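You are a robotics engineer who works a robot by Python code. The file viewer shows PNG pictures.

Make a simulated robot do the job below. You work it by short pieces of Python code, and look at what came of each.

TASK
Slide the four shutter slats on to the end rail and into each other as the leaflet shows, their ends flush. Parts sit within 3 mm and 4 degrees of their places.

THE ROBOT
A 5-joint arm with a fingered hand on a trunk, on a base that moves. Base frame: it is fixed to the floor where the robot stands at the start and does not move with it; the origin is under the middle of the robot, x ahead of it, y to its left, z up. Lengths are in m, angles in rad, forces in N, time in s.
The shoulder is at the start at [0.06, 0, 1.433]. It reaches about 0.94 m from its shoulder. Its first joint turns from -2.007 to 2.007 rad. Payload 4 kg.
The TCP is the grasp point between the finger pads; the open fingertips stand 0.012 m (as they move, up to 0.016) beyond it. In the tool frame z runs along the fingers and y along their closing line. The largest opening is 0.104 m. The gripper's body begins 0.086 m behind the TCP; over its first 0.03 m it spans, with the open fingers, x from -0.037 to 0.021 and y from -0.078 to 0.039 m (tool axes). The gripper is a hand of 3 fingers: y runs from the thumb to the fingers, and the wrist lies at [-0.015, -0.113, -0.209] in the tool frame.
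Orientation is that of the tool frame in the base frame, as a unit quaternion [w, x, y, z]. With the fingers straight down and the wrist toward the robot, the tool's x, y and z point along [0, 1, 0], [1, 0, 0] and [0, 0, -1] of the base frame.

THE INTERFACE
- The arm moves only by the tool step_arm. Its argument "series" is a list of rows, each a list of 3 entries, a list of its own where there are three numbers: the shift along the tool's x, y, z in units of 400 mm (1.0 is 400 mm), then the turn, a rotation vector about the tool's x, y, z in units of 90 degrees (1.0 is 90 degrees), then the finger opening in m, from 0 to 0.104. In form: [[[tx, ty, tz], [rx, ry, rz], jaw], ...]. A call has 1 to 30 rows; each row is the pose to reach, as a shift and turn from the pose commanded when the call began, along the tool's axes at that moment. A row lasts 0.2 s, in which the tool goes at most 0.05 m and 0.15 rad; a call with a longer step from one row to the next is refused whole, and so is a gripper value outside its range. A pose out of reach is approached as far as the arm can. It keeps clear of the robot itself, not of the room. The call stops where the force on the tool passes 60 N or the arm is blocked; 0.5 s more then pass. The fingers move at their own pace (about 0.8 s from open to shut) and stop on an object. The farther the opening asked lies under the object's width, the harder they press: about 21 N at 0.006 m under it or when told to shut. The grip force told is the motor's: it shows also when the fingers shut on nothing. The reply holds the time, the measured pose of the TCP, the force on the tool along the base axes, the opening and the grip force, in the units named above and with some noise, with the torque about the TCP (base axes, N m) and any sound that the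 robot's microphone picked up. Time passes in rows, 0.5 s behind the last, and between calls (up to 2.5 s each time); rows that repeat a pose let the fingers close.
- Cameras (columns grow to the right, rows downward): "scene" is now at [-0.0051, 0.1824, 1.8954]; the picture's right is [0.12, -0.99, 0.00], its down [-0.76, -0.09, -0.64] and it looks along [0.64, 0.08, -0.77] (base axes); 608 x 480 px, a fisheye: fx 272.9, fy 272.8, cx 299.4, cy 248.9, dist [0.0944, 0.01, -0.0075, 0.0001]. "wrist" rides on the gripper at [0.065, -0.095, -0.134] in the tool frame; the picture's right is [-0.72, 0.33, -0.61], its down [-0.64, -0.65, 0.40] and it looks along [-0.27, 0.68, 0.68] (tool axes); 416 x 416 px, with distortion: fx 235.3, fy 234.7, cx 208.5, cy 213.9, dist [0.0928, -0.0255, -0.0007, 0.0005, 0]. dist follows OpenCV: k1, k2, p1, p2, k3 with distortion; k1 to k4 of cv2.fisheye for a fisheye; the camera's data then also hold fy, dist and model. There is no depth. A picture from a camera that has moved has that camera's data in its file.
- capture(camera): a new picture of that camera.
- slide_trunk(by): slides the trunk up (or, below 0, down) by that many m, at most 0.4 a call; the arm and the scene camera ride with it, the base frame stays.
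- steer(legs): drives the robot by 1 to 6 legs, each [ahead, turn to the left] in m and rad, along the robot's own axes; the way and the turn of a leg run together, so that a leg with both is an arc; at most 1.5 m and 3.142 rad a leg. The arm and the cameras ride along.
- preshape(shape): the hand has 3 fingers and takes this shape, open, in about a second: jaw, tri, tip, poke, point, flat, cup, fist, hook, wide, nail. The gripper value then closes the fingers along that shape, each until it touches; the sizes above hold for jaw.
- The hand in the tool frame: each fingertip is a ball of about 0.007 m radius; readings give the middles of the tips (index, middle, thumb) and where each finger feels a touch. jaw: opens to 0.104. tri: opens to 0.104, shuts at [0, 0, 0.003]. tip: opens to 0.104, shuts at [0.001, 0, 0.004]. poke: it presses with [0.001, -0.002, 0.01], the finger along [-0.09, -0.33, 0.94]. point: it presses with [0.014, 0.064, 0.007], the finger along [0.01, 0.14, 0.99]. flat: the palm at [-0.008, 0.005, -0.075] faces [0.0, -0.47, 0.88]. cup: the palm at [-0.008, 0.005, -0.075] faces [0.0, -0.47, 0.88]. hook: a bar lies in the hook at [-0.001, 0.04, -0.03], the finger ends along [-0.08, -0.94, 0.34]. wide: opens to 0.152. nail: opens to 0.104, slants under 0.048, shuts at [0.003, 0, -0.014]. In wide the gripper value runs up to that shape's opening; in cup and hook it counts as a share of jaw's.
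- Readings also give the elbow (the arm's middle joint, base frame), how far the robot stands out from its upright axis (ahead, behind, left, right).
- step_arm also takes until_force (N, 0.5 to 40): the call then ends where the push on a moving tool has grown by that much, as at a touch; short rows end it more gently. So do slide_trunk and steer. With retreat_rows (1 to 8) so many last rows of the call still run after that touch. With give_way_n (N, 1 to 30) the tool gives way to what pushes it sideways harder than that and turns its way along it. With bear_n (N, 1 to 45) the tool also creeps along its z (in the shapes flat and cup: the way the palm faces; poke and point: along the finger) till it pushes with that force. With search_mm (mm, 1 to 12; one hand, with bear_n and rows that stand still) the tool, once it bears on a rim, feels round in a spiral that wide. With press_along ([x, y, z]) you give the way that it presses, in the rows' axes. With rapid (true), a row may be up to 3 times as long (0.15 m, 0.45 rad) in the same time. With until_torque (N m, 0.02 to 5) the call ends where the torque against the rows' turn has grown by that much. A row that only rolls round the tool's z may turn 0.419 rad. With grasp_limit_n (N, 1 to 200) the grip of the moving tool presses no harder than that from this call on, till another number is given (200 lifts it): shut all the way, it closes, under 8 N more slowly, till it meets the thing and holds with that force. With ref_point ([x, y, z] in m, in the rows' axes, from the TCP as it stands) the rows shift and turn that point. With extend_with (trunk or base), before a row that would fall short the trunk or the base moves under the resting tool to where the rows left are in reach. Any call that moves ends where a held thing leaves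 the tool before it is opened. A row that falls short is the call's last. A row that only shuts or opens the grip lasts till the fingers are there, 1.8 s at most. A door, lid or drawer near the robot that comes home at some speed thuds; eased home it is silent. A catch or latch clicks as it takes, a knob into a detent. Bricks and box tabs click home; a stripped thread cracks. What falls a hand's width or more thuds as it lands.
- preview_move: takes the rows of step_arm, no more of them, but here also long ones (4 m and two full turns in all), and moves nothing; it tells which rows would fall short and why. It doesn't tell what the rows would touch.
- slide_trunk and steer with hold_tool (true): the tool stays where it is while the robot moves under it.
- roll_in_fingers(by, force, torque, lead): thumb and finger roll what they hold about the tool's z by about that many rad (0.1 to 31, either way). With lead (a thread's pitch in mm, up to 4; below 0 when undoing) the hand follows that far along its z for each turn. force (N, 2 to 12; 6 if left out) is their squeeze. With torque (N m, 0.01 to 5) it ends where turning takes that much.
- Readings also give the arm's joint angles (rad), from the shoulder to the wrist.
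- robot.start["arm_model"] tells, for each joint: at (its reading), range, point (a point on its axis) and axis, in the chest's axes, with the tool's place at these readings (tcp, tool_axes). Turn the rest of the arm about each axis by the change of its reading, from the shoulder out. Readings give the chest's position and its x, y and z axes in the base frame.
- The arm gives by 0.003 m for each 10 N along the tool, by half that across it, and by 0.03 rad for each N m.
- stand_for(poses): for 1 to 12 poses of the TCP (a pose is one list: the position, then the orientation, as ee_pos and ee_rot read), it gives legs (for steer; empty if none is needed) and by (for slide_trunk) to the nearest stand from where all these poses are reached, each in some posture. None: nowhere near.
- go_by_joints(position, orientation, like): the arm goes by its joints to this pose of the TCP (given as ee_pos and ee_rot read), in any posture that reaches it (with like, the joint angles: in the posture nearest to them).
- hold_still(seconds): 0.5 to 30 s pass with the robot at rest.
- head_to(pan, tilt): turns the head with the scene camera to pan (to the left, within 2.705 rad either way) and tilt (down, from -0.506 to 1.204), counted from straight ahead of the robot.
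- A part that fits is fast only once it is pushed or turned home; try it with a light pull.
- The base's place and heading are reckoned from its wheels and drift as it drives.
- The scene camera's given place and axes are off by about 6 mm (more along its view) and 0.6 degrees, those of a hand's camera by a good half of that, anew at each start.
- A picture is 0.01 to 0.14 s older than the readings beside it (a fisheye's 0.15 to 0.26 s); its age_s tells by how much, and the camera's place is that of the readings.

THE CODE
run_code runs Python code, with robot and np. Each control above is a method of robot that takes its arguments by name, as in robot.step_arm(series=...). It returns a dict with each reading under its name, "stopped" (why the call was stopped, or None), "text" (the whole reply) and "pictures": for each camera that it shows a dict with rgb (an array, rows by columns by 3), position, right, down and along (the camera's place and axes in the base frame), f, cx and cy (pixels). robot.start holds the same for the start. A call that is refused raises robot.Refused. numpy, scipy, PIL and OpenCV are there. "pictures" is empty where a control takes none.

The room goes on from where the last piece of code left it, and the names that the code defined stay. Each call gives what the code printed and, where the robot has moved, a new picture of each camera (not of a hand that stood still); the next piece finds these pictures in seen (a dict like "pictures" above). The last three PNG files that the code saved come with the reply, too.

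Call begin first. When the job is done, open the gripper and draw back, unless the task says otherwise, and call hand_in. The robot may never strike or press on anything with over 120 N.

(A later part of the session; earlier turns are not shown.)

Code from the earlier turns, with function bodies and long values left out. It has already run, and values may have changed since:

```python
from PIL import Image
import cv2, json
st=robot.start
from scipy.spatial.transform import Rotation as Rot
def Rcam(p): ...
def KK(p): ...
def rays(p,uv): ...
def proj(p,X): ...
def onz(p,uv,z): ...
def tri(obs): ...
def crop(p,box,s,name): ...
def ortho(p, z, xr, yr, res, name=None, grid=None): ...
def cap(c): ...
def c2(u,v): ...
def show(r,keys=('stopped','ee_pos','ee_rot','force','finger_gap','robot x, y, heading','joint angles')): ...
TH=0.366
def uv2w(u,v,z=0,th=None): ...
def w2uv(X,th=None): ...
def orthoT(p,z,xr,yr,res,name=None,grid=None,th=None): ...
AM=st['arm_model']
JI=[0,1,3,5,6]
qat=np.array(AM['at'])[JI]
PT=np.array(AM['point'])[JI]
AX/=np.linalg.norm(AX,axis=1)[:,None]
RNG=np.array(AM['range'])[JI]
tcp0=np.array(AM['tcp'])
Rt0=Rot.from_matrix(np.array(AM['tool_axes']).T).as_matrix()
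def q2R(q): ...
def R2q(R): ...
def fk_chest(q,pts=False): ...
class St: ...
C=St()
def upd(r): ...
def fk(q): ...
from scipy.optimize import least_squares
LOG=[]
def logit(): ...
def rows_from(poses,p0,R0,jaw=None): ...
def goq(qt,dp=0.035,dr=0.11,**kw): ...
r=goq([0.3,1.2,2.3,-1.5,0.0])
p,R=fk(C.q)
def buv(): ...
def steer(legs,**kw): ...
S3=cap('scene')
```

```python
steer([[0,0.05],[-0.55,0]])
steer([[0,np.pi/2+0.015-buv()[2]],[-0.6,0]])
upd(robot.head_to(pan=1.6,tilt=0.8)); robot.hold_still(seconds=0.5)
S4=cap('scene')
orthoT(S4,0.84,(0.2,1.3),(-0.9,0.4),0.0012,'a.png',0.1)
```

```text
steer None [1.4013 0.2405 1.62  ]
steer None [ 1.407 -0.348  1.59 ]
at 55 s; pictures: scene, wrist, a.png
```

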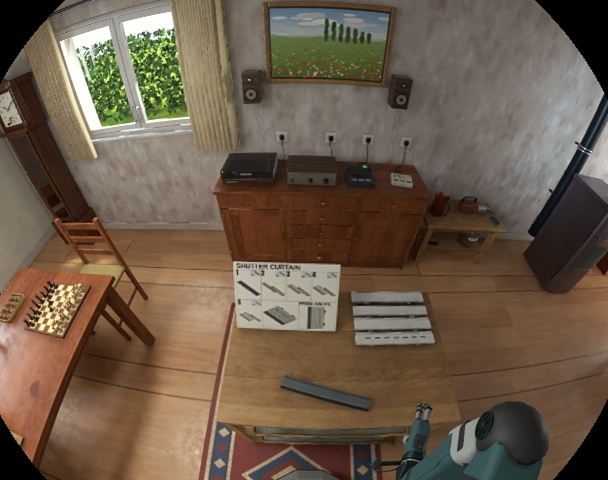

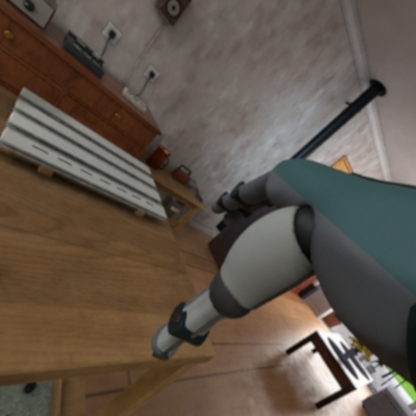

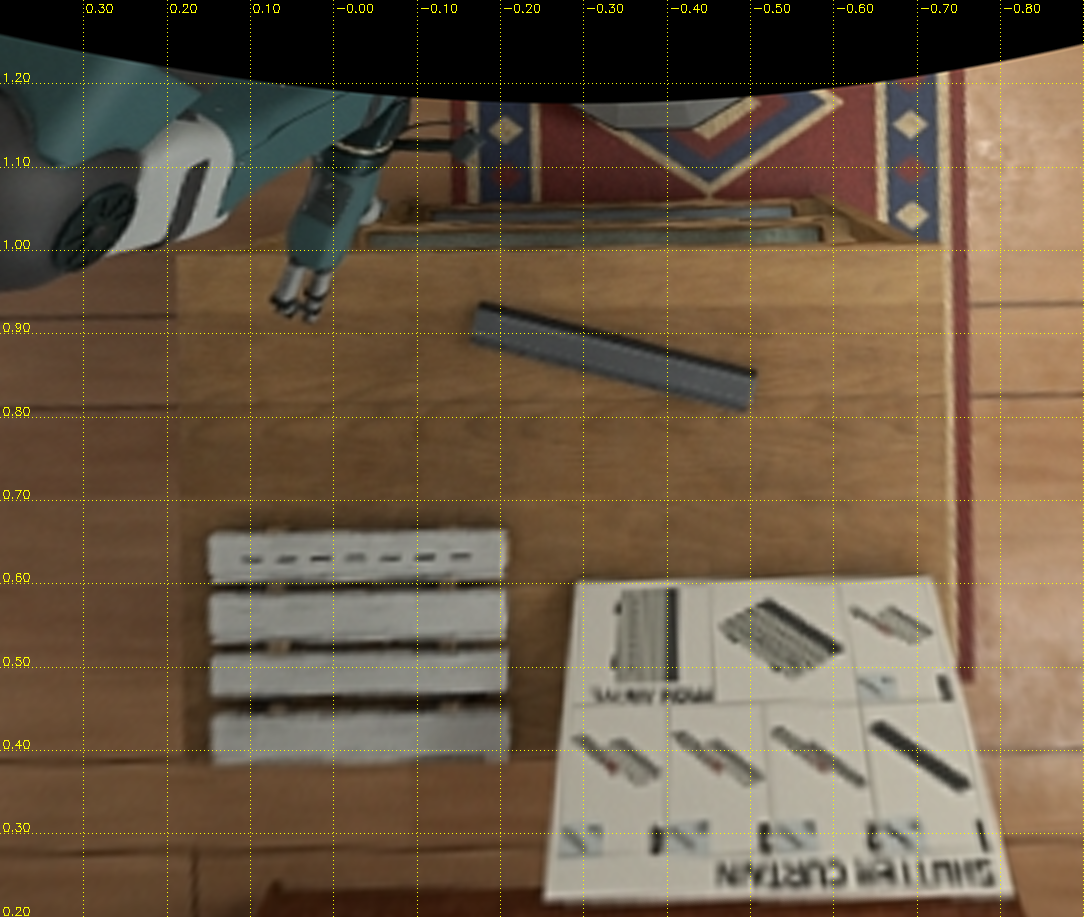

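```python
crop(S4,(225,255,350,340),9,'a.png')
crop(S3,(255,125,330,215),9,'b.png')
for n,a,b in (('TL',(233.5,262),(281,131)),('TR',(340,264.5),(319.5,162.5)),('BR',(336.5,331.5),(296,209)),('BL',(237.5,328),(262,173.5))):
    X,e=tri([(S4,a),(S3,b)]); print(n,w2uv(X),e)
W=seen['wrist']; upd(robot.hold_still(seconds=0.5))
CAMp=C.R.T@(W['position']-C.p); CAMR=C.R.T@Rcam(W); print(CAMp,CAMR.T)
```

```text
TL [ 0.465  -0.7113  1.108 ] [array([-0. ,  0.1]), array([ 0., -0.])]
TR [ 0.4676 -0.2959  1.1188] [array([-0. ,  0.3]), array([ 0.1, -0.2])]
BR [ 0.6158 -0.2885  0.8698] [array([ 0. , -1.1]), array([-0.7,  0.6])]
BL [ 0.6171 -0.7114  0.8491] [array([-0. , -0.1]), array([-0.,  0.])]
[ 0.0652 -0.0936 -0.1333] [[-0.7182  0.327  -0.6142]
 [-0.6418 -0.6523  0.4032]
 [-0.2688  0.6838  0.6783]]
at 55 s; pictures: scene, wrist, a.png, b.png
```

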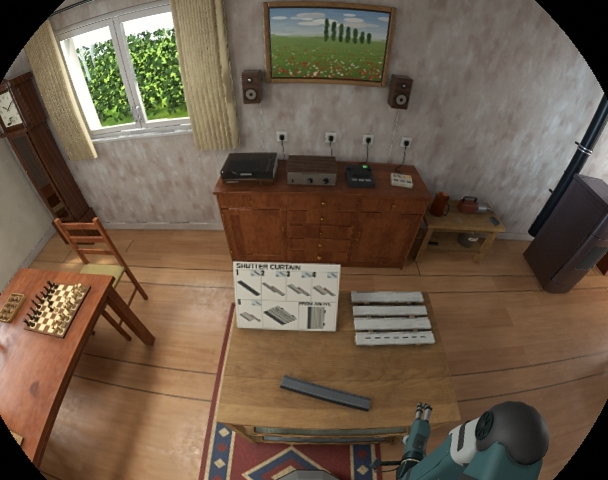

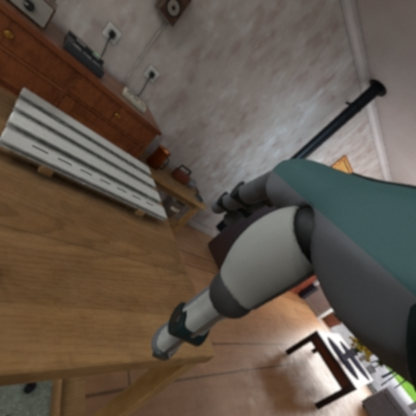

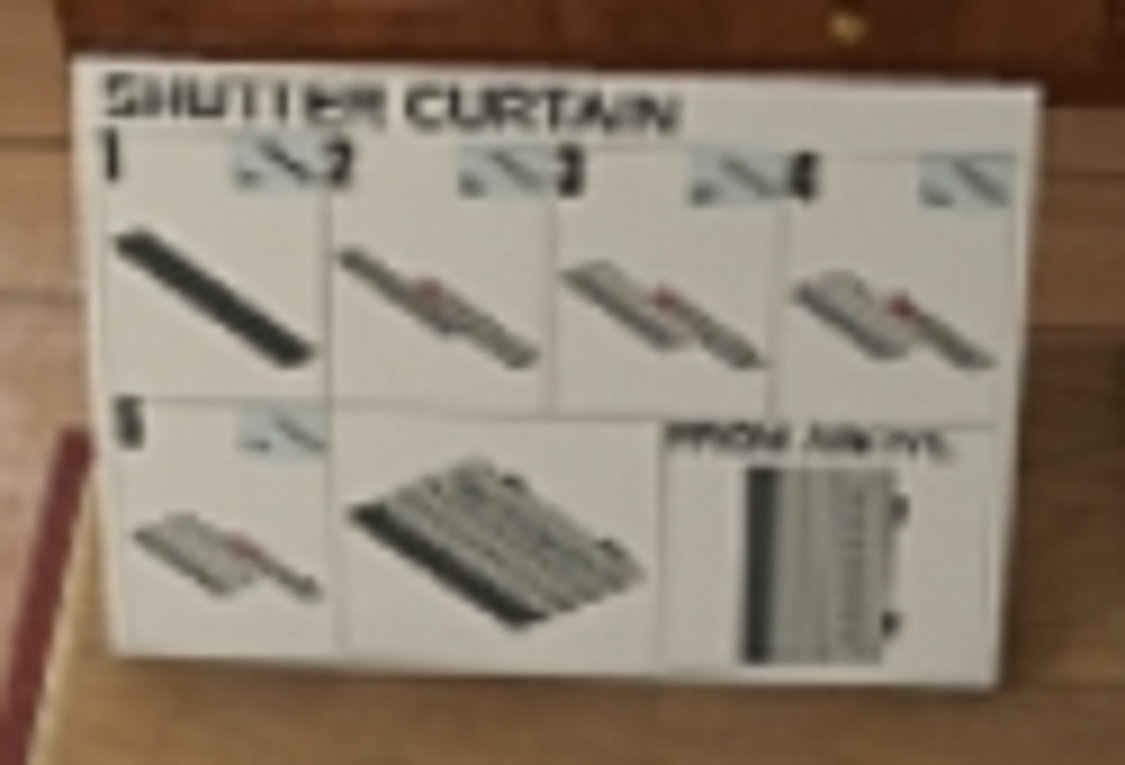

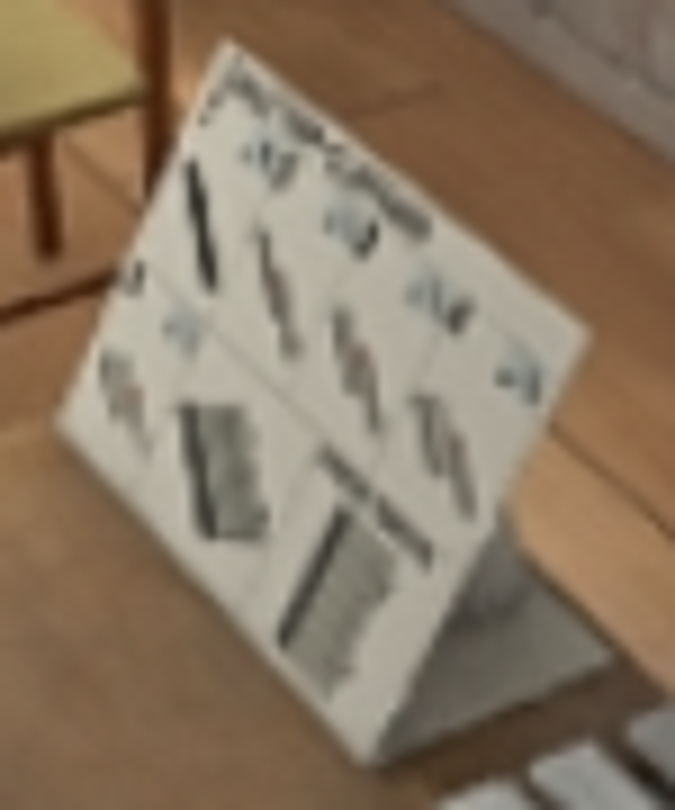

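```python
HP=np.array([[0.006,0.059,0.004,0.012],[-0.011,0.059,0.004,0.012],[0,-0.06,0.002,0.012],[0,0.06,-0.04,0.02],[0,-0.055,-0.04,0.02],[-0.008,0.01,-0.09,0.035],[-0.008,-0.05,-0.1,0.035],[0.065,-0.095,-0.134,0.03],[-0.015,-0.113,-0.209,0.055],[-0.015,-0.07,-0.15,0.05],[0,0,0.004,0.012]])
ZT=0.845
LN=np.array([0.867,0,0.498]); LP=np.array([0.617,-0.5,0.85])
def clear(p,R):
    X=w2uv(p+HP[:,:3]@R.T); rad=HP[:,3]
    dt=X[:,2]-ZT-0.02-rad
    dl=np.max(np.stack([(X-LP)@LN, X[:,1]+0.285, -0.715-X[:,1], X[:,2]-1.12, 0.39-X[:,0]]),0)-rad
    return dt,dl
def fkc(q):
    p0,R0=fk(C.q); p,R=fk(q); return p+(C.p-p0),R
def plan_view(tgt,cam,pix=(150,150),ct=0.05,cl=0.06,q0=None,wp=1.0):
    T=uv2w(*tgt); Cc=uv2w(*cam); d=np.array([(pix[0]-208.5)/235,(pix[1]-214)/235,1]); d/=np.linalg.norm(d)
    off=C.p-fk(C.q)[0]
    def f(q):
        p,R=fk(q); p=p+off; c=p+R@CAMp; a=T-c; a/=np.linalg.norm(a); dt,dl=clear(p,R)
        return np.r_[wp*(c-Cc),0.15*(R@CAMR@d-a),10*np.minimum(dt-ct,0),10*np.minimum(dl-cl,0),0.001*(q-C.q)]
    best=None
    for s in ([C.q] if q0 is None else [np.array(q0)])+[np.r_[C.q[:4],rr] for rr in (-1.5,0,1.5)]:
        s=np.clip(s,RNG[:,0]+0.031,RNG[:,1]-0.031)
        o=least_squares(f,s,bounds=(RNG[:,0]+0.03,RNG[:,1]-0.03))
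        if best is None or o.cost<best.cost-1e-6: best=o
    q=best.x; p,R=fk(q); p=p+off; c=p+R@CAMp; a=(T-c)@(R@CAMR)
    mc=min(min(min(x) for x in clear(*fkc(C.q+(q-C.q)*s))) for s in np.linspace(0,1,25))
    print('q',q,'cam',w2uv(c),'pix',(a[:2]/a[2]*235+[208.5,214]).round(),'dist',np.linalg.norm(T-c).round(3),'pathclear',round(mc,3))
    return q,mc
def leafimg(p,name,res=0.0004,vr=(-0.72,-0.28),sr=(-0.01,0.31)):
    vs=np.arange(vr[0],vr[1],res); ss=np.arange(sr[1],sr[0],-res); Sg,V=np.meshgrid(ss,vs,indexing='ij')
    X=uv2w(0.617-0.498*Sg,V,0.85+0.867*Sg); uv=np.nan_to_num(proj(p,X).reshape(Sg.shape+(2,)).astype(np.float32),nan=-10)
    o=cv2.remap(p['rgb'],uv[...,0],uv[...,1],cv2.INTER_CUBIC); Image.fromarray(o).save(name); return o
t=np.array([0.54,-0.5,0.98])
q,mc=plan_view(t,t+LN*0.27,pix=(130,140))
```

```text
q [-1.8595  1.6818  0.8835 -0.3495  1.8845] cam [ 0.7734 -0.494   1.1155] pix [137. 127.] dist 0.27 pathclear 0.05
at 55 s; pictures: none, as the robot has not moved
```

```python
r=goq(q); show(r); robot.hold_still(seconds=0.5)
L1=cap('wrist'); leafimg(L1,'a.png')
```

```text
{'stopped': None, 'ee_pos': [0.8406, -0.2639, 0.9641], 'ee_rot': [-0.322, -0.277, 0.768, -0.479], 'force': [0.2, 0.1, 0.3], 'finger_gap': 0.1038, 'robot x, y, heading': [1.4381, 0.1791, 1.956], 'joint angles': [-1.859, 1.681, 0.0, 0.885, 0.0, -0.347, 1.885]}
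at 60 s; pictures: scene, wrist, a.png
```

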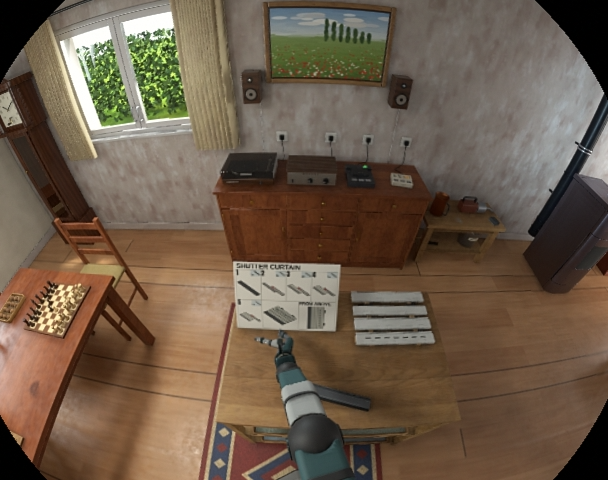

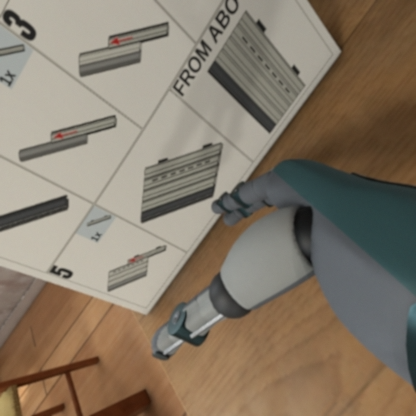

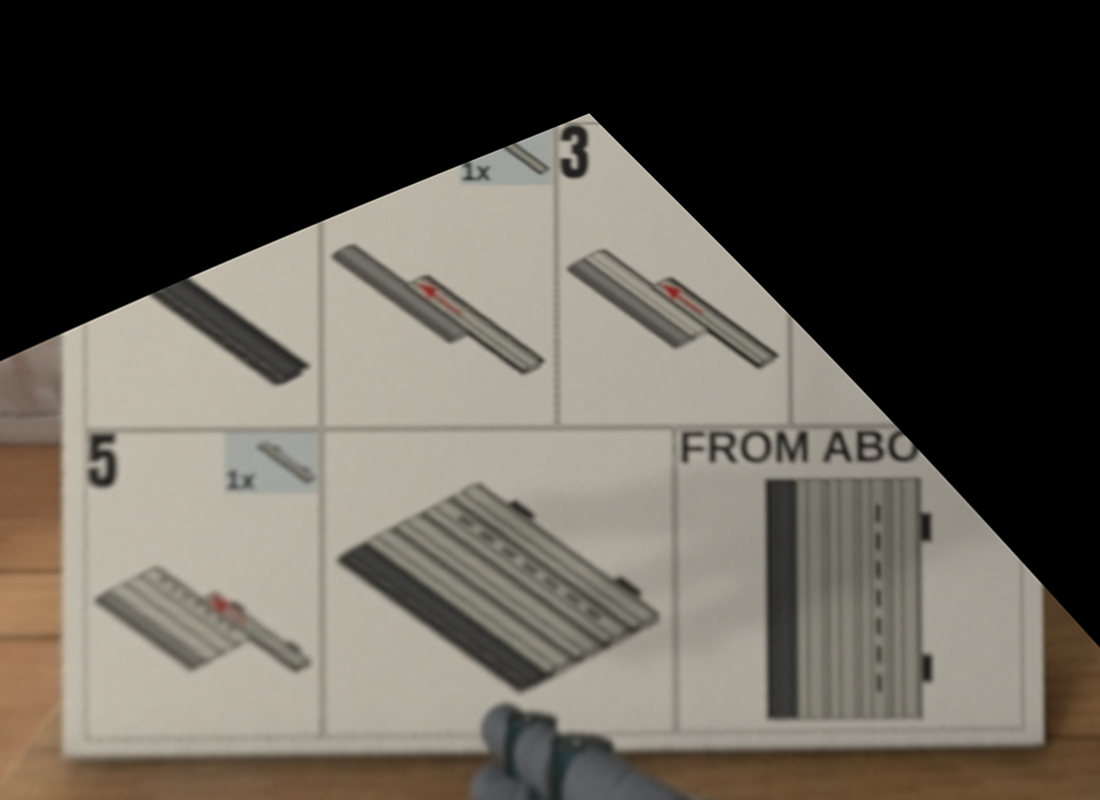

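```python
def lp(v,s): return np.array([0.617-0.498*s,v,0.85+0.867*s])
for nm,t,d in (('a',lp(-0.38,0.2),0.22),('b',lp(-0.58,0.2),0.2),('c',lp(-0.43,0.07),0.17)):
    q,mc=plan_view(t,t+LN*d,pix=(170,130),ct=0.04,cl=0.04)
    if mc>0.025:
        goq(q); robot.hold_still(seconds=0.5); L=cap('wrist'); leafimg(L,nm+'.png')
```

```text
q [-1.5747  1.5431  0.7856  0.1398  0.6242] cam [ 0.7222 -0.3856  1.1485] pix [156. 108.] dist 0.24 pathclear 0.036
q [-1.8855  1.8881  0.2149  0.2619  1.3953] cam [ 0.7235 -0.5708  1.1487] pix [150. 110.] dist 0.241 pathclear 0.024
q [-1.8579  2.0696  0.215  -0.5746 -2.6422] cam [ 0.7692 -0.4025  1.0144] pix [115.  89.] dist 0.216 pathclear 0.012
at 64 s; pictures: scene, wrist, a.png
```

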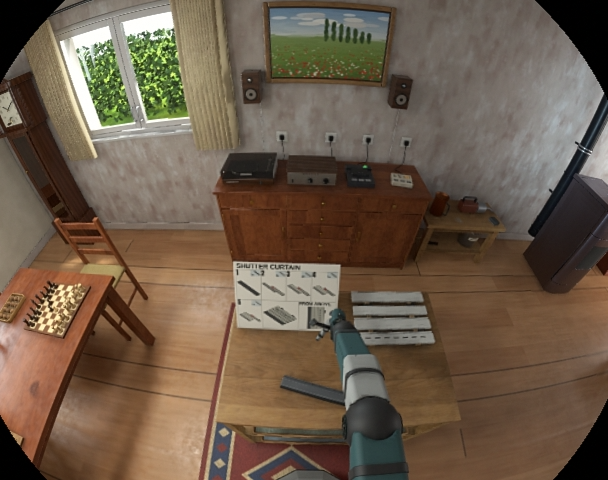

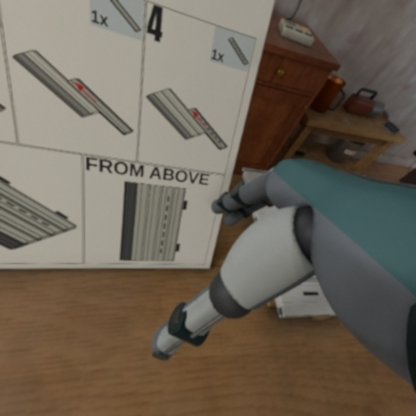

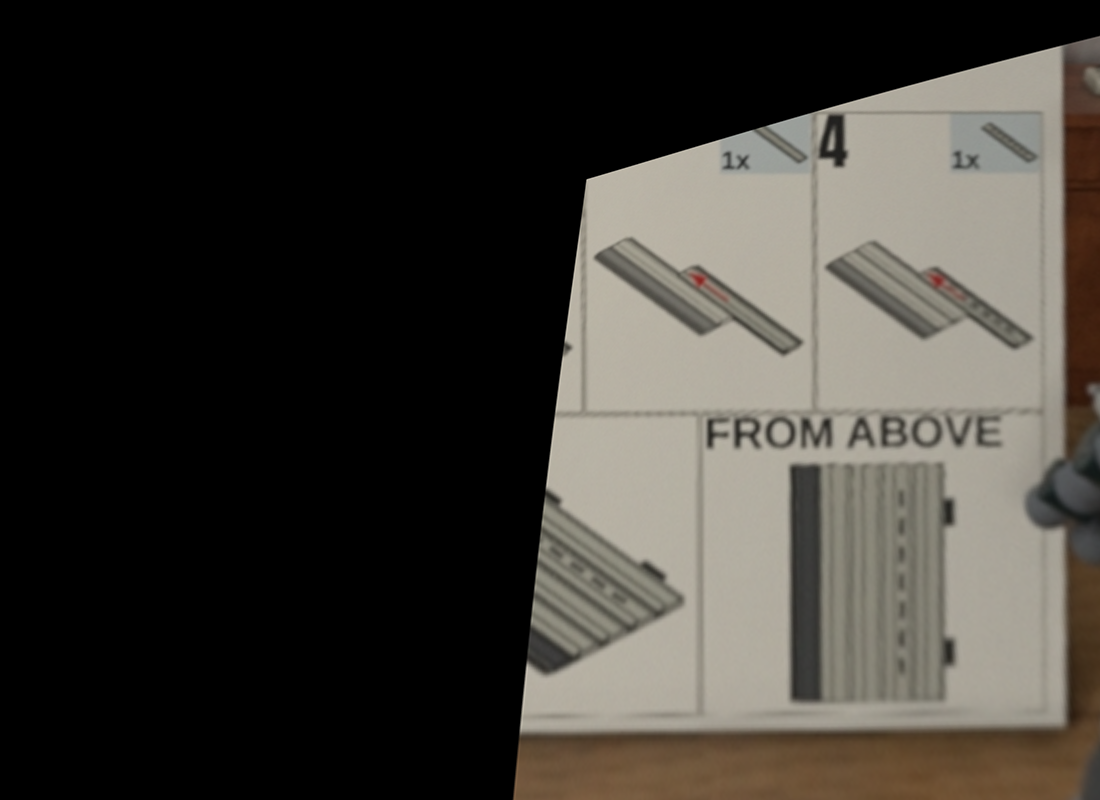

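```python
t=np.array([0.915,-0.18,0.85])
q,mc=plan_view(t,t+[0.03,0.13,0.09],pix=(120,200),ct=0.015,cl=0.04)
q2,mc2=plan_view(t,t+[0.03,0.13,0.09],pix=(208,100),ct=0.015,cl=0.04)
q3,mc3=plan_view(t,t+[0.03,0.13,0.09],pix=(80,330),ct=0.015,cl=0.04)
```

```text
q [-1.1923  1.4551  1.4235 -0.4983 -1.1792] cam [ 0.9783 -0.132   0.9902] pix [37. 13.] dist 0.161 pathclear 0.015
q [-1.2616  1.5357  1.4484 -0.8288 -2.0508] cam [ 0.9836 -0.0974  0.9742] pix [269. -42.] dist 0.164 pathclear 0.014
q [-0.9793  1.475   1.5398 -0.6586  0.5317] cam [ 0.9544 -0.0975  1.0394] pix [-145.  494.] dist 0.21 pathclear 0.015
at 64 s; pictures: none, as the robot has not moved
```

```python
t=np.array([0.89,-0.27,0.85])
q,mc=plan_view(t,t+[0.08,0.0,0.2],pix=(150,170),ct=0.02,cl=0.04)
if mc>0.015:
    goq(q); robot.hold_still(seconds=0.5); W1=cap('wrist'); orthoT(W1,0.85,(0.72,1.02),(-0.55,-0.1),0.0004,'a.png',0.05); crop(W1,(0,0,416,416),2.5,'b.png')
```

```text
q [-1.4463  1.3227  1.5106 -0.0891 -0.9775] cam [ 0.9752 -0.2638  1.0555] pix [136. 182.] dist 0.223 pathclear 0.02
at 68 s; pictures: scene, wrist, a.png, b.png
```

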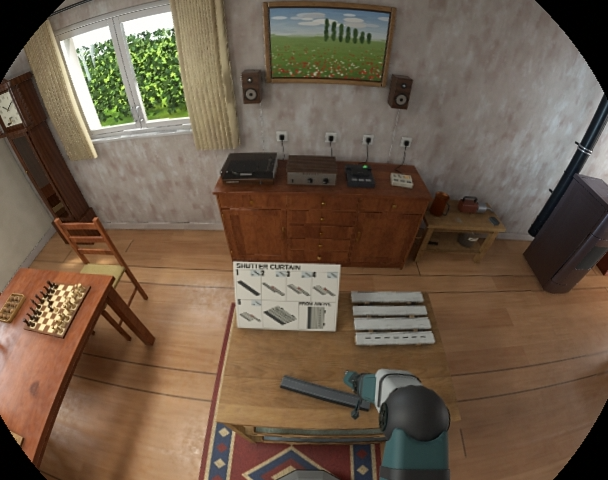

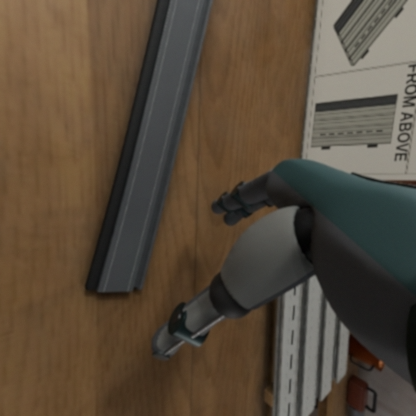

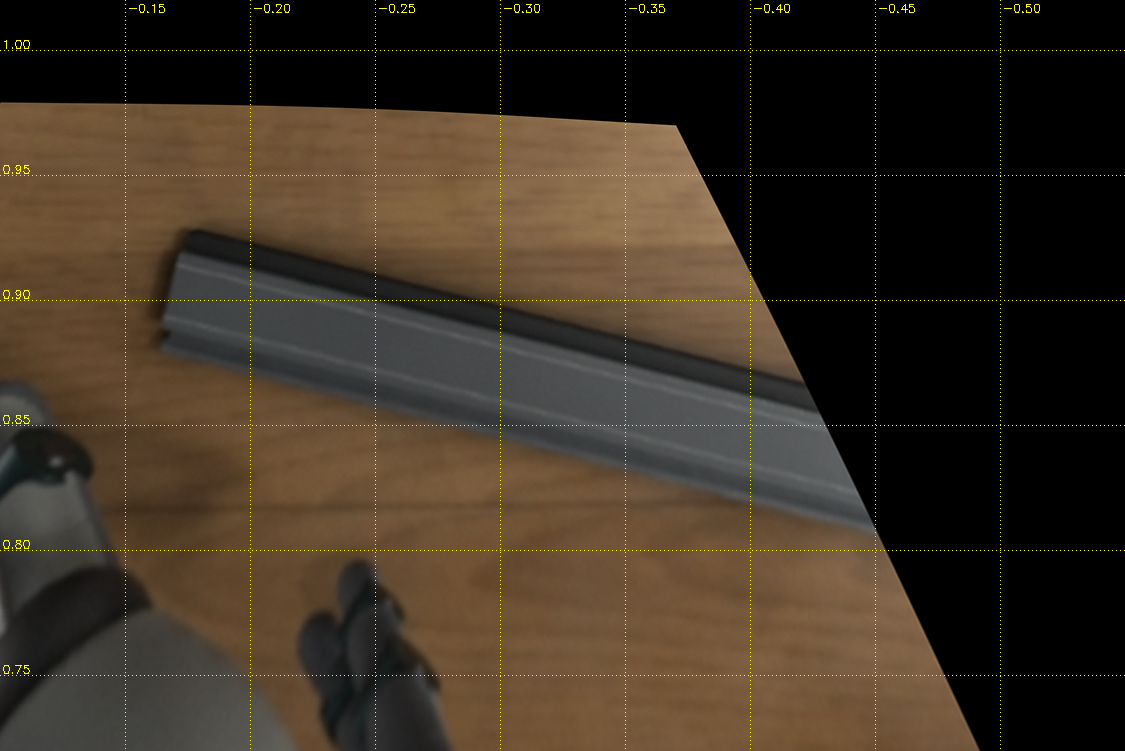

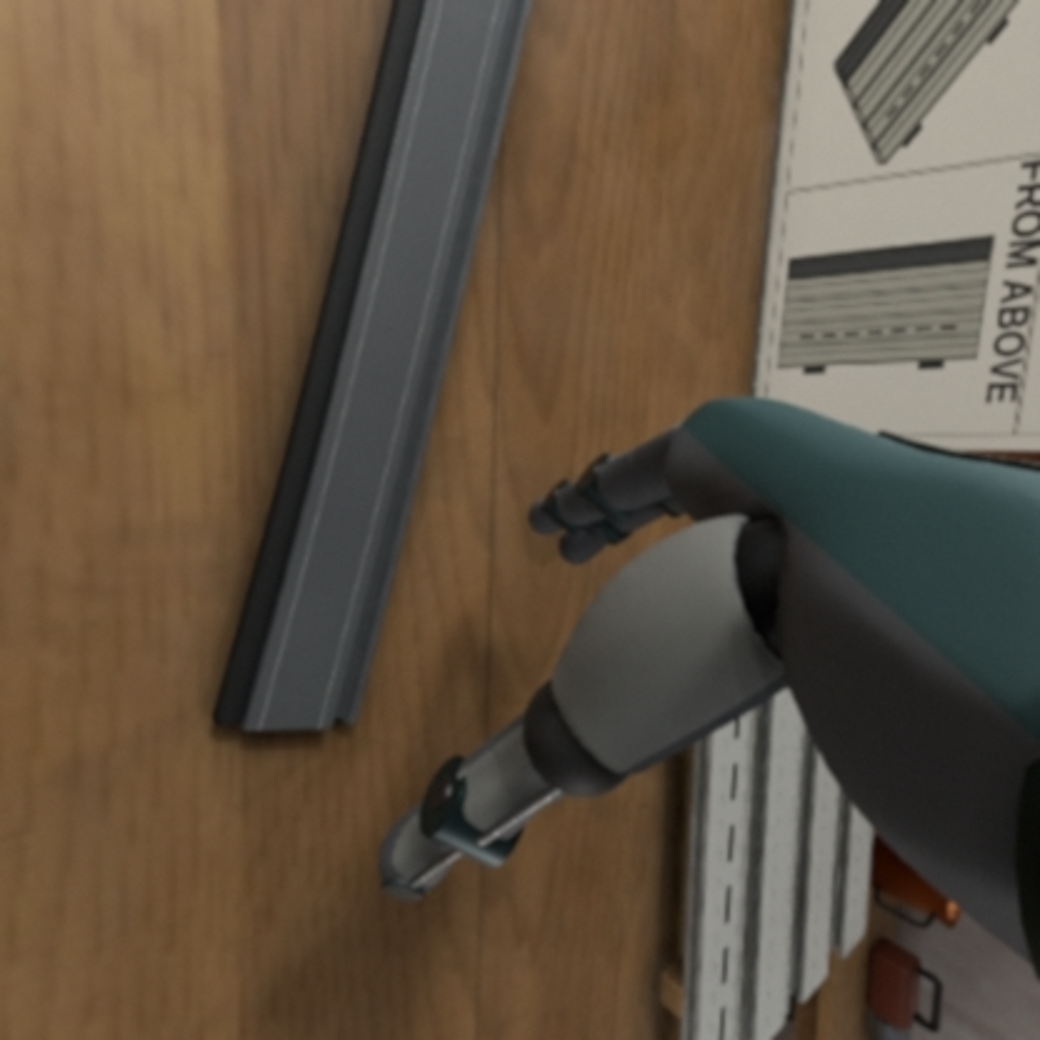

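```python
goq([-1.2,1.1,2.2,-1.3,0.0])
steer([[1.15,0]])
goq([0.0,1.1,2.2,-1.3,0.0])
steer([[0,(np.pi-buv()[2])]])
steer([[0.70,0]])
steer([[0,((-np.pi/2-buv()[2])+np.pi)%(2*np.pi)-np.pi]])
upd(robot.head_to(pan=-0.1,tilt=1.0)); print(C.r['text'])
```

```text
steer None [1.396 0.787 1.576]
steer None [ 1.395   0.7862 -3.112 ]
steer None [ 0.706   0.7636 -3.123 ]
steer None [ 0.7062  0.7637 -1.562 ]
time_s: 95.7
ee_pos: [0.6045, 0.4507, 1.0699]
ee_rot: [0.242, 0.952, 0.182, 0.044]
force: [0.3, -0.2, -0.4]
wrist_torque: [0.0, -0.01, -0.01]
finger_gap: 0.1038
grasp_force: 0.1
shape: jaw
fingertips: [[0.0054, 0.0578, 0.0033], [-0.0107, 0.0587, 0.004], [-0.0001, -0.0595, 0.0014]]
joint angles: [0.002, 1.089, 0.0, 2.203, 0.0, -1.292, -0.005]
elbow: [0.5247, 0.6172, 1.556]
trunk travel left (down, up): [-0.946, 0.044]
robot x, y, heading: [0.3861, 0.9658, -1.196]
stands out: [0.624, 0.286, 0.326, 0.326]
chest position: [0.3849, 0.9683, 1.4327]
chest axes: [[0.3667, -0.9303, 0.0], [0.9303, 0.3667, -0.0001], [0.0001, 0.0, 1.0]]
head pan, tilt: [-0.098, 0.998]
at 96 s; pictures: scene, wrist
```

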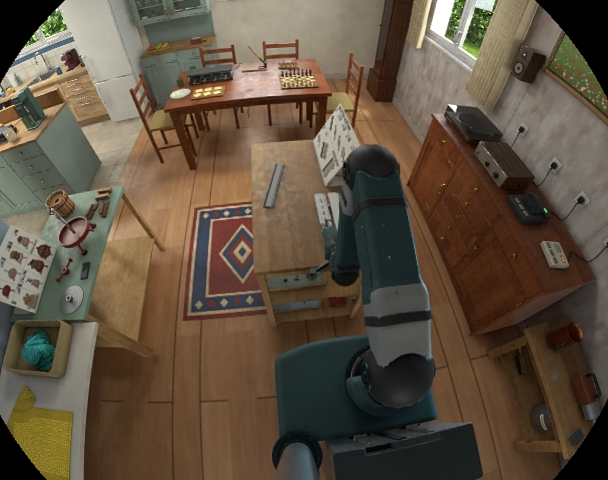

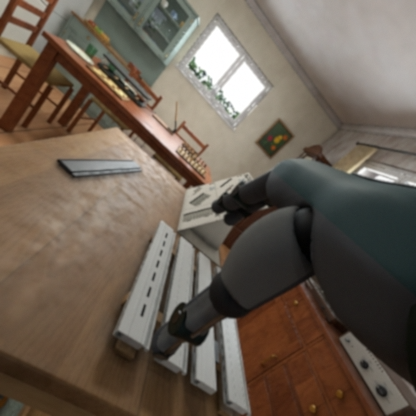

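```python
def sdbox(X,lo,hi):
    d=np.maximum(np.array(lo)-X,X-np.array(hi)); return np.linalg.norm(np.maximum(d,0),axis=1)+np.minimum(d.max(1),0)
BOX=[((0.39,-0.75,0),(1.01,0.2,0.848)),((0.385,-0.23,0.8),(0.68,0.15,0.89)),((0.8,-0.51,0.8),(0.94,-0.15,0.865))]
def clear(p,R):
    X=w2uv(p+HP[:,:3]@R.T); rad=HP[:,3]
    dt=np.min([sdbox(X,*b) for b in BOX],0)-rad
    dl=np.max(np.stack([(X-LP)@LN, X[:,1]+0.285, -0.715-X[:,1], X[:,2]-1.12, 0.39-X[:,0]]),0)-rad
    return dt,dl
t=np.array([0.60,0.125,0.87])
for pix in ((100,150),(200,100),(80,280),(120,100)):
    q,mc=plan_view(t,t+[0.0,0.14,0.04],pix=pix,ct=0.025,cl=0.04)
```

```text
q [ 0.2307  1.6941  1.3897 -1.4222 -1.2089] cam [0.6079 0.2642 0.9103] pix [104. 140.] dist 0.145 pathclear 0.037
q [ 0.2481  1.7007  1.3421 -1.2744 -1.4258] cam [0.5813 0.2664 0.9062] pix [174. 113.] dist 0.147 pathclear 0.025
q [ 0.1103  1.705   1.3547 -1.3041 -1.4847] cam [0.6387 0.2586 0.9054] pix [ 96. 225.] dist 0.144 pathclear 0.025
q [ 0.2791  1.693   1.3757 -1.3698 -1.1118] cam [0.594  0.2654 0.9097] pix [117. 108.] dist 0.146 pathclear 0.025
at 96 s; pictures: none, as the robot has not moved
```

```python
def endimg(p,v,ur,zr,res,name=None,grid=0.01):
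    us=np.arange(ur[1],ur[0],-res); zs=np.arange(zr[1],zr[0],-res); Z,U=np.meshgrid(zs,us,indexing='ij')
    X=uv2w(U,np.full_like(U,v),Z); uv=np.nan_to_num(proj(p,X).reshape(U.shape+(2,)).astype(np.float32),nan=-10)
    o=cv2.remap(p['rgb'],uv[...,0],uv[...,1],cv2.INTER_CUBIC)
    if grid:
        for z in np.arange(np.ceil(zr[0]/grid)*grid,zr[1],grid):
            r=int(round((zr[1]-z)/res)); o[r:r+1,:20]=(255,255,0); cv2.putText(o,'%.2f'%z,(22,r+3),0,0.4,(255,255,0),1)
        for u in np.arange(np.ceil(ur[0]/grid)*grid,ur[1],grid):
            c=int(round((ur[1]-u)/res)); o[:15,c:c+1]=(255,255,0); cv2.putText(o,'%.2f'%u,(c-12,27),0,0.4,(255,255,0),1)
    if name: Image.fromarray(o).save(name)
    return o
q,mc=plan_view(t,t+[0.0,0.14,0.04],pix=(100,150),ct=0.025,cl=0.04)
r=goq(q); show(r); robot.hold_still(seconds=0.5); E1=cap('wrist'); crop(E1,(0,0,416,416),2.5,'a.png')
endimg(E1,0.125,(0.44,0.70),(0.82,0.91),0.0002,'b.png')
```

```text
q [ 0.2307  1.6941  1.3897 -1.4222 -1.2089] cam [0.6079 0.2642 0.9103] pix [104. 140.] dist 0.145 pathclear 0.037
{'stopped': None, 'ee_pos': [0.4688, 0.292, 0.9544], 'ee_rot': [0.368, 0.73, 0.33, -0.473], 'force': [-0.1, -0.1, 0.5], 'finger_gap': 0.1038, 'robot x, y, heading': [0.3861, 0.9658, -1.196], 'joint angles': [0.23, 1.695, 0.0, 1.388, 0.0, -1.422, -1.211]}
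at 99 s; pictures: scene, wrist, a.png, b.png
```

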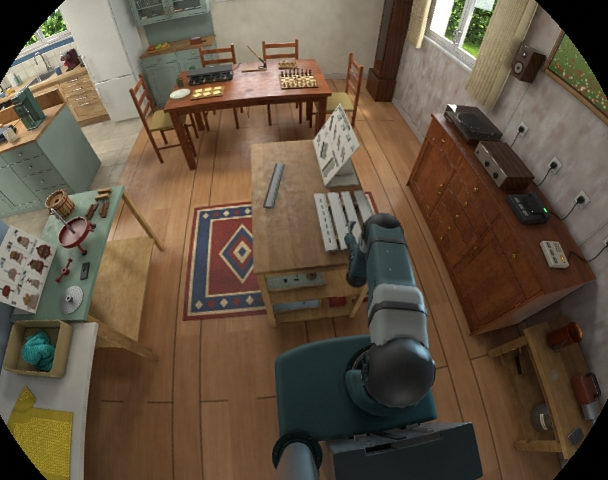

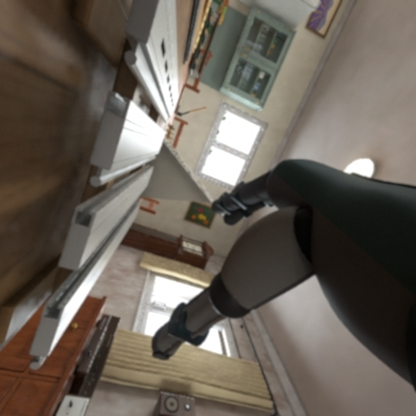

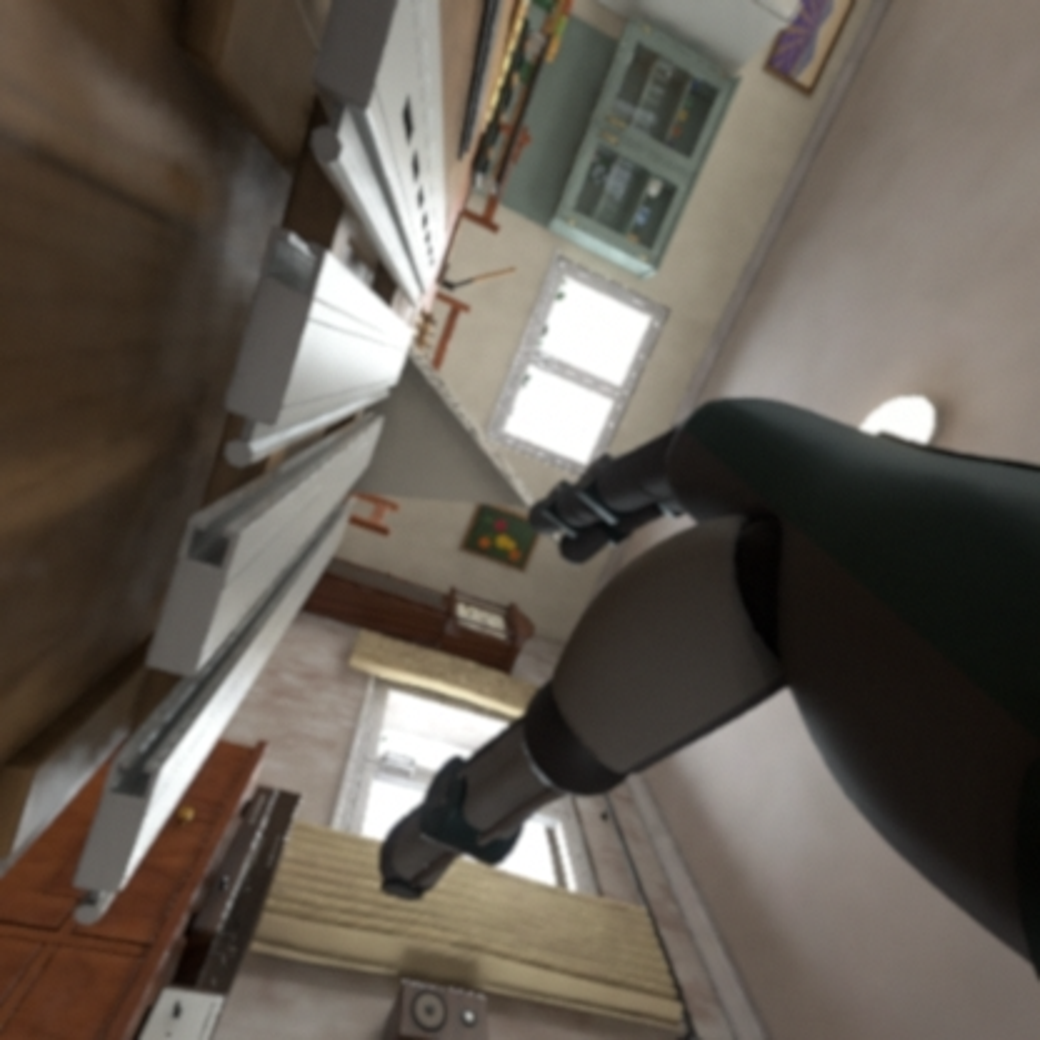

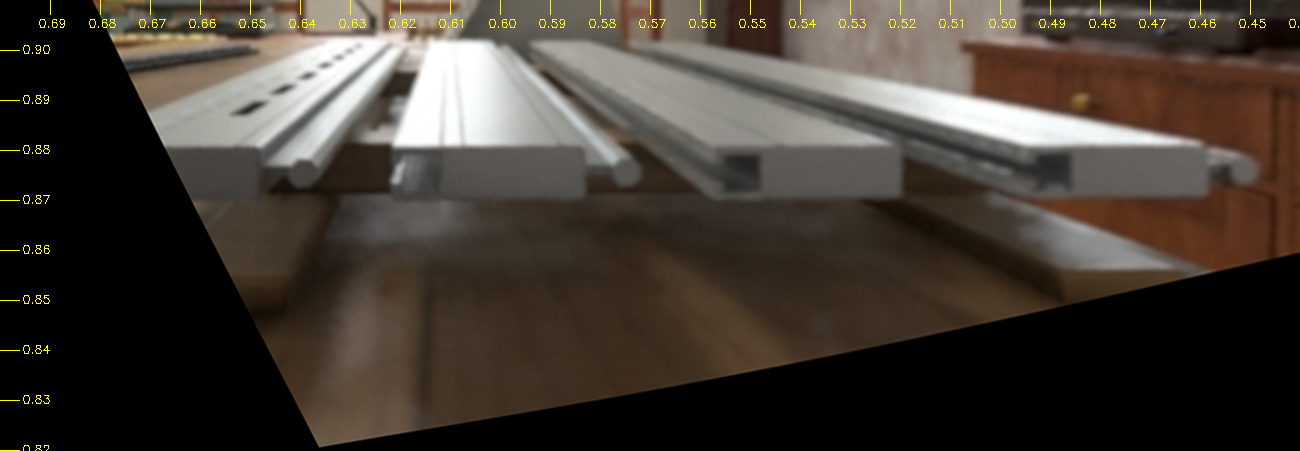

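```python
EV=[]
for t,dc,pix in (([0.60,0.125,0.876],[0.015,0.085,0.012],(75,190)),([0.54,0.125,0.876],[0.015,0.085,0.012],(75,190)),([0.62,0.125,0.876],[0.0,0.11,0.09],(110,190))):
    t=np.array(t); q,mc=plan_view(t,t+dc,pix=pix,ct=0.018,cl=0.04)
    if mc>0.012:
        r=goq(q); robot.hold_still(seconds=0.5); EV.append(cap('wrist'))
for i,E in enumerate(EV): crop(E,(0,0,416,416),2.5,'abc'[i]+'.png'); print(w2uv(E['position']))
```

```text
q [ 0.223   1.8154  1.1228 -1.3905 -0.9822] cam [0.6181 0.2111 0.8945] pix [ 75. 187.] dist 0.09 pathclear 0.018
q [ 0.3239  1.8308  1.0579 -1.3355 -0.9822] cam [0.5646 0.2089 0.895 ] pix [ 75. 181.] dist 0.089 pathclear 0.018
q [ 0.1651  1.5217  1.3958 -0.8133 -1.2292] cam [0.6313 0.2365 0.9658] pix [107. 173.] dist 0.144 pathclear 0.018
[0.6183 0.2125 0.8927]
[0.564  0.2103 0.8941]
[0.6298 0.241  0.9639]
at 104 s; pictures: scene, wrist, a.png, b.png, c.png
```

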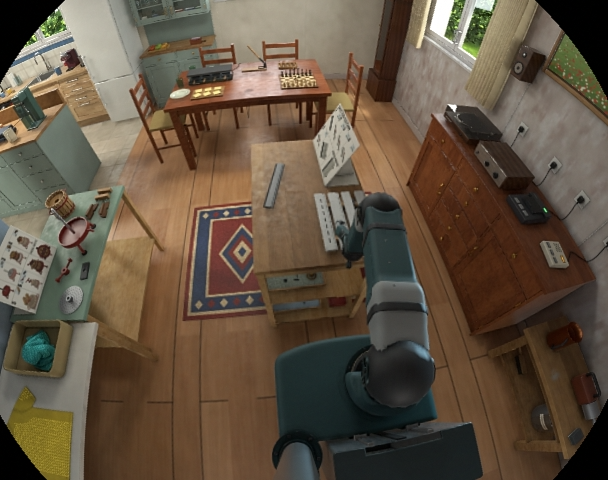

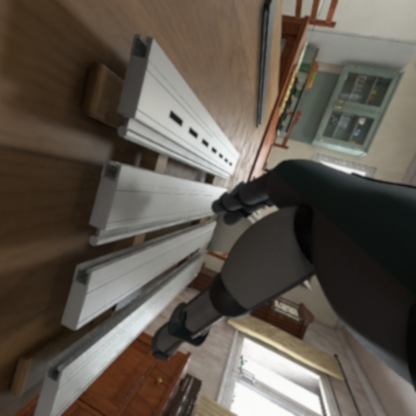

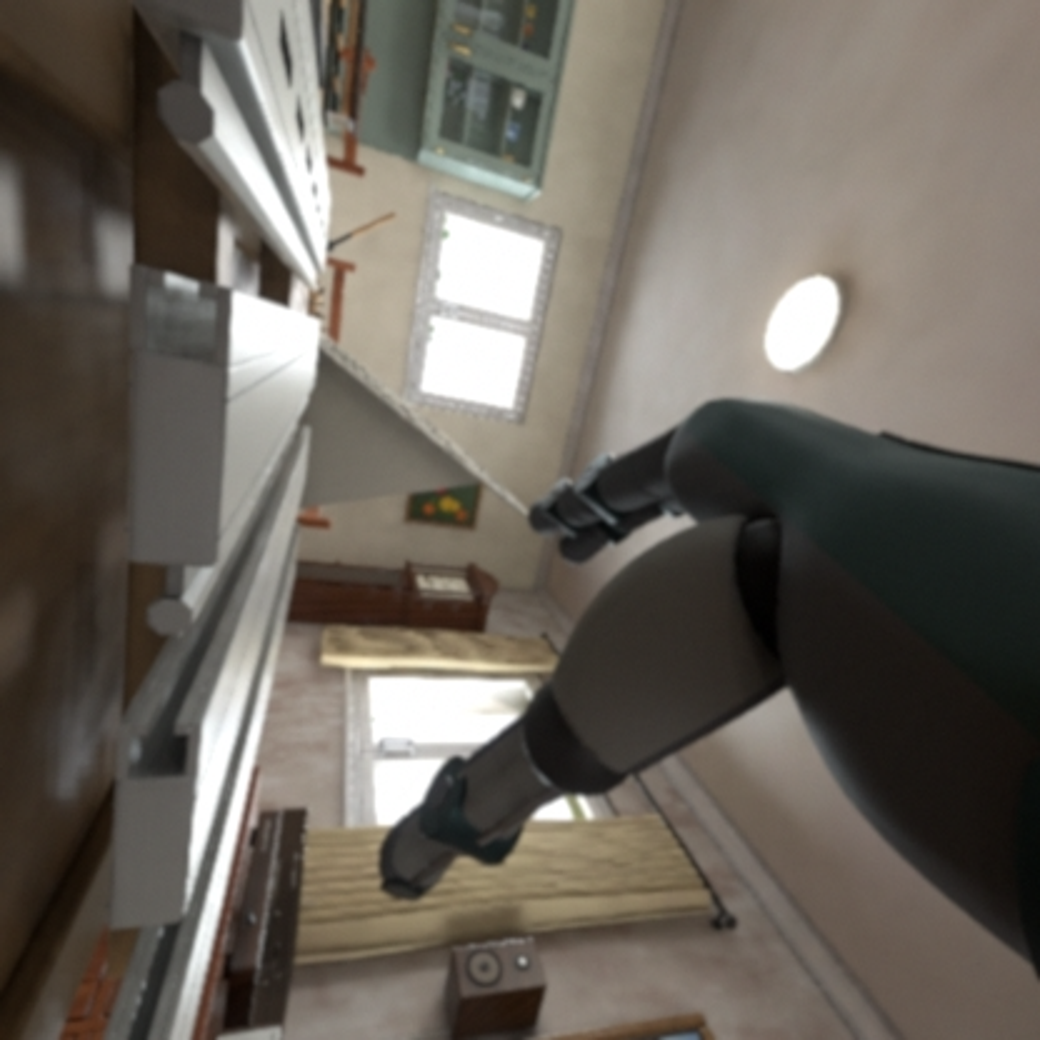

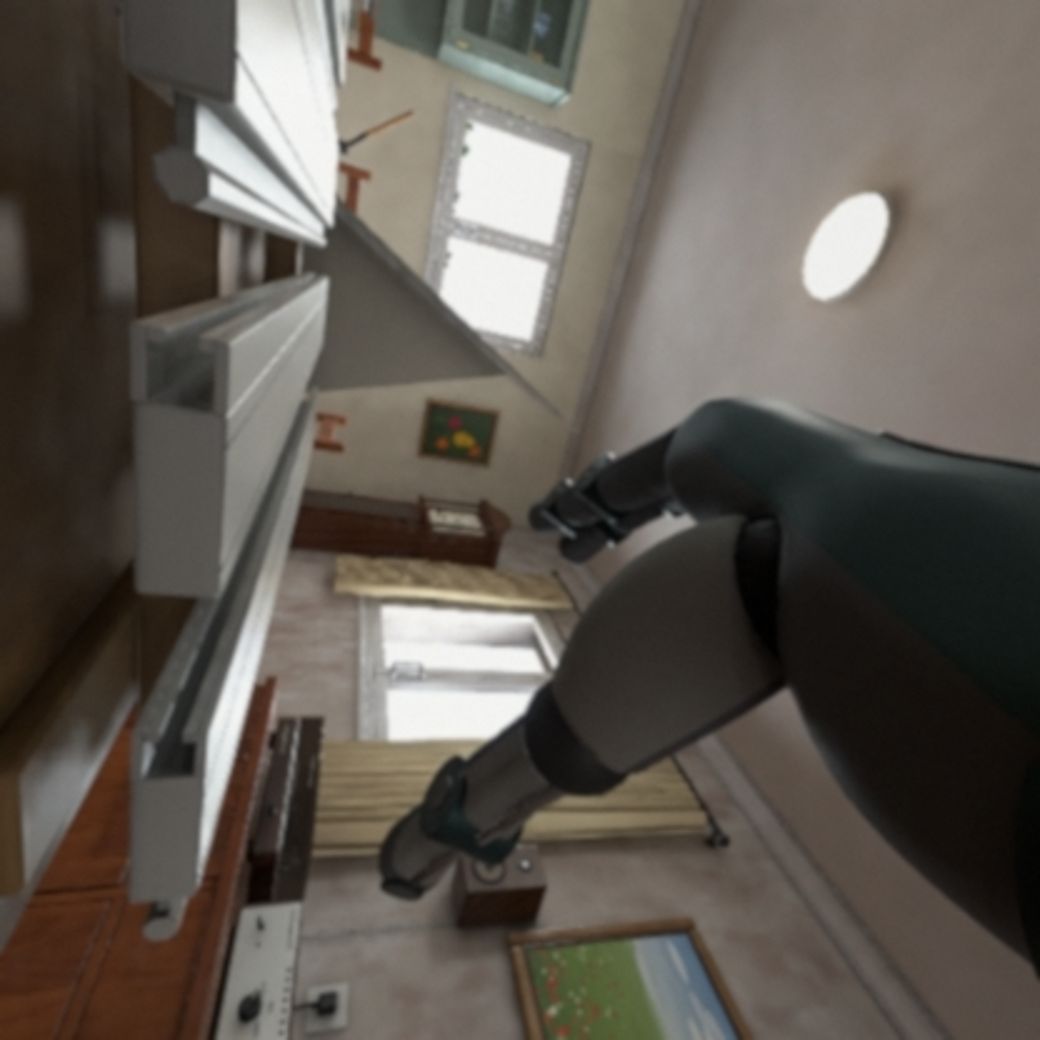

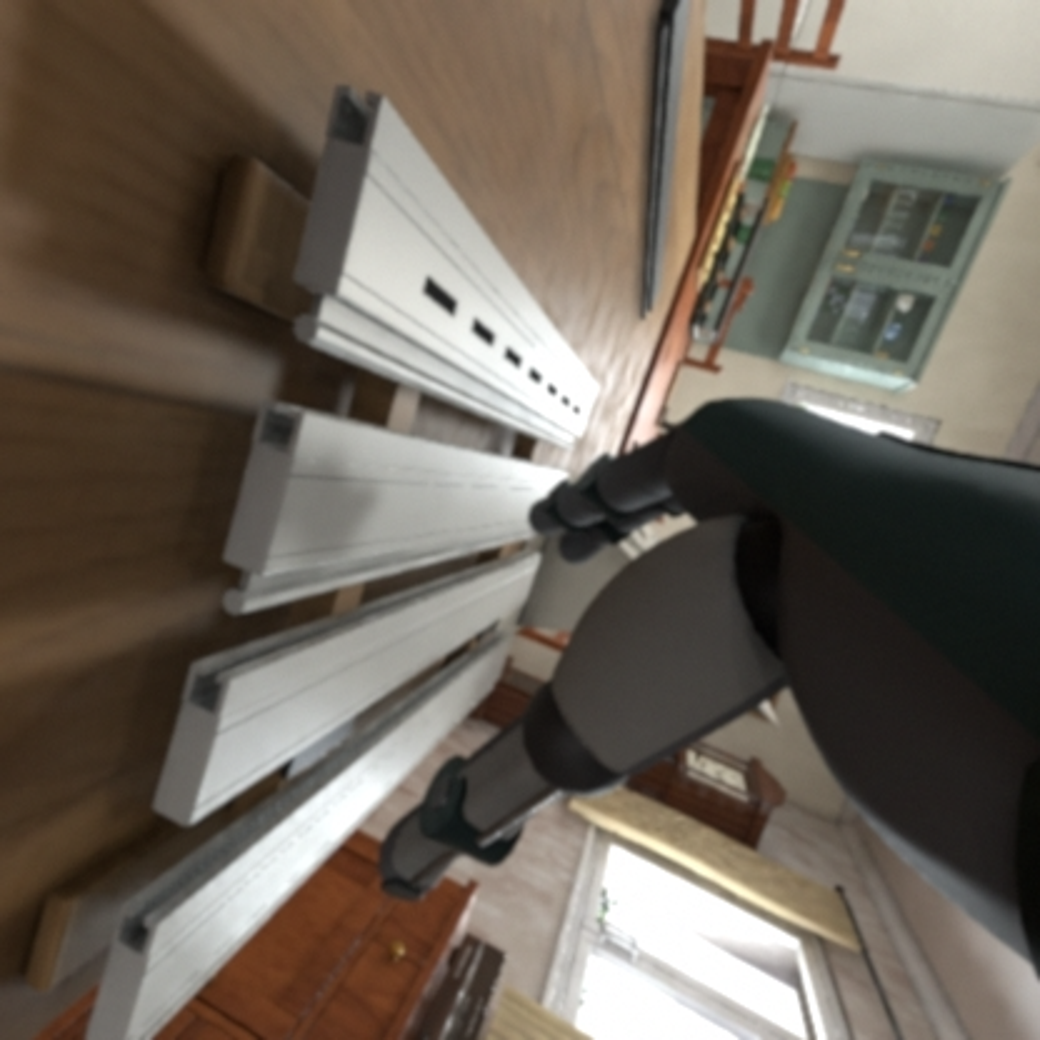

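```python
def px(x,y,s=2.5,o=(0,0)): return (o[0]+(x+0.5)/s-0.5,o[1]+(y+0.5)/s-0.5)
for n,ob in (('bead2',[(E1,px(239,452)),(EV[0],px(168,617)),(EV[1],px(180,175)),(EV[2],px(233,603))]),
 ('bead1',[(E1,px(326,145)),(EV[0],px(185,111)),(EV[2],px(305,328))]),
 ('s3 bot far',[(E1,px(147,667)),(EV[0],px(111,927)),(EV[1],px(137,594)),(EV[2],px(155,813))]),
 ('s3 top far',[(E1,px(196,677)),(EV[0],px(182,921)),(EV[1],px(217,598)),(EV[2],px(188,827))]),
 ('s2 top near',[(E1,px(327,251)),(EV[0],px(230,290)),(EV[2],px(305,408))])):
    X,e=tri(ob); print(n,w2uv(X),e)
```

```text
bead2 [0.573  0.1145 0.8722] [array([-1.4, -0.8]), array([-1.2,  2.4]), array([-3.1, -7.5]), array([2.9, 2.6])]
bead1 [0.6414 0.1213 0.874 ] [array([-0.4, -3.1]), array([ 0.6, -0.7]), array([0.3, 2.7])]
s3 bot far [0.5127 0.1129 0.867 ] [array([-0.9, -1.4]), array([-1.7,  4.9]), array([-1.5, -3.6]), array([2.4, 1.8])]
s3 top far [0.5142 0.1144 0.8783] [array([-1.6, -1.4]), array([-0.7,  3.9]), array([-1.2, -4.5]), array([1.9, 2.9])]
s2 top near [0.6237 0.121  0.8792] [array([-0.5, -4.1]), array([ 0.6, -1.5]), array([0.2, 4.2])]
at 104 s; pictures: none, as the robot has not moved
```

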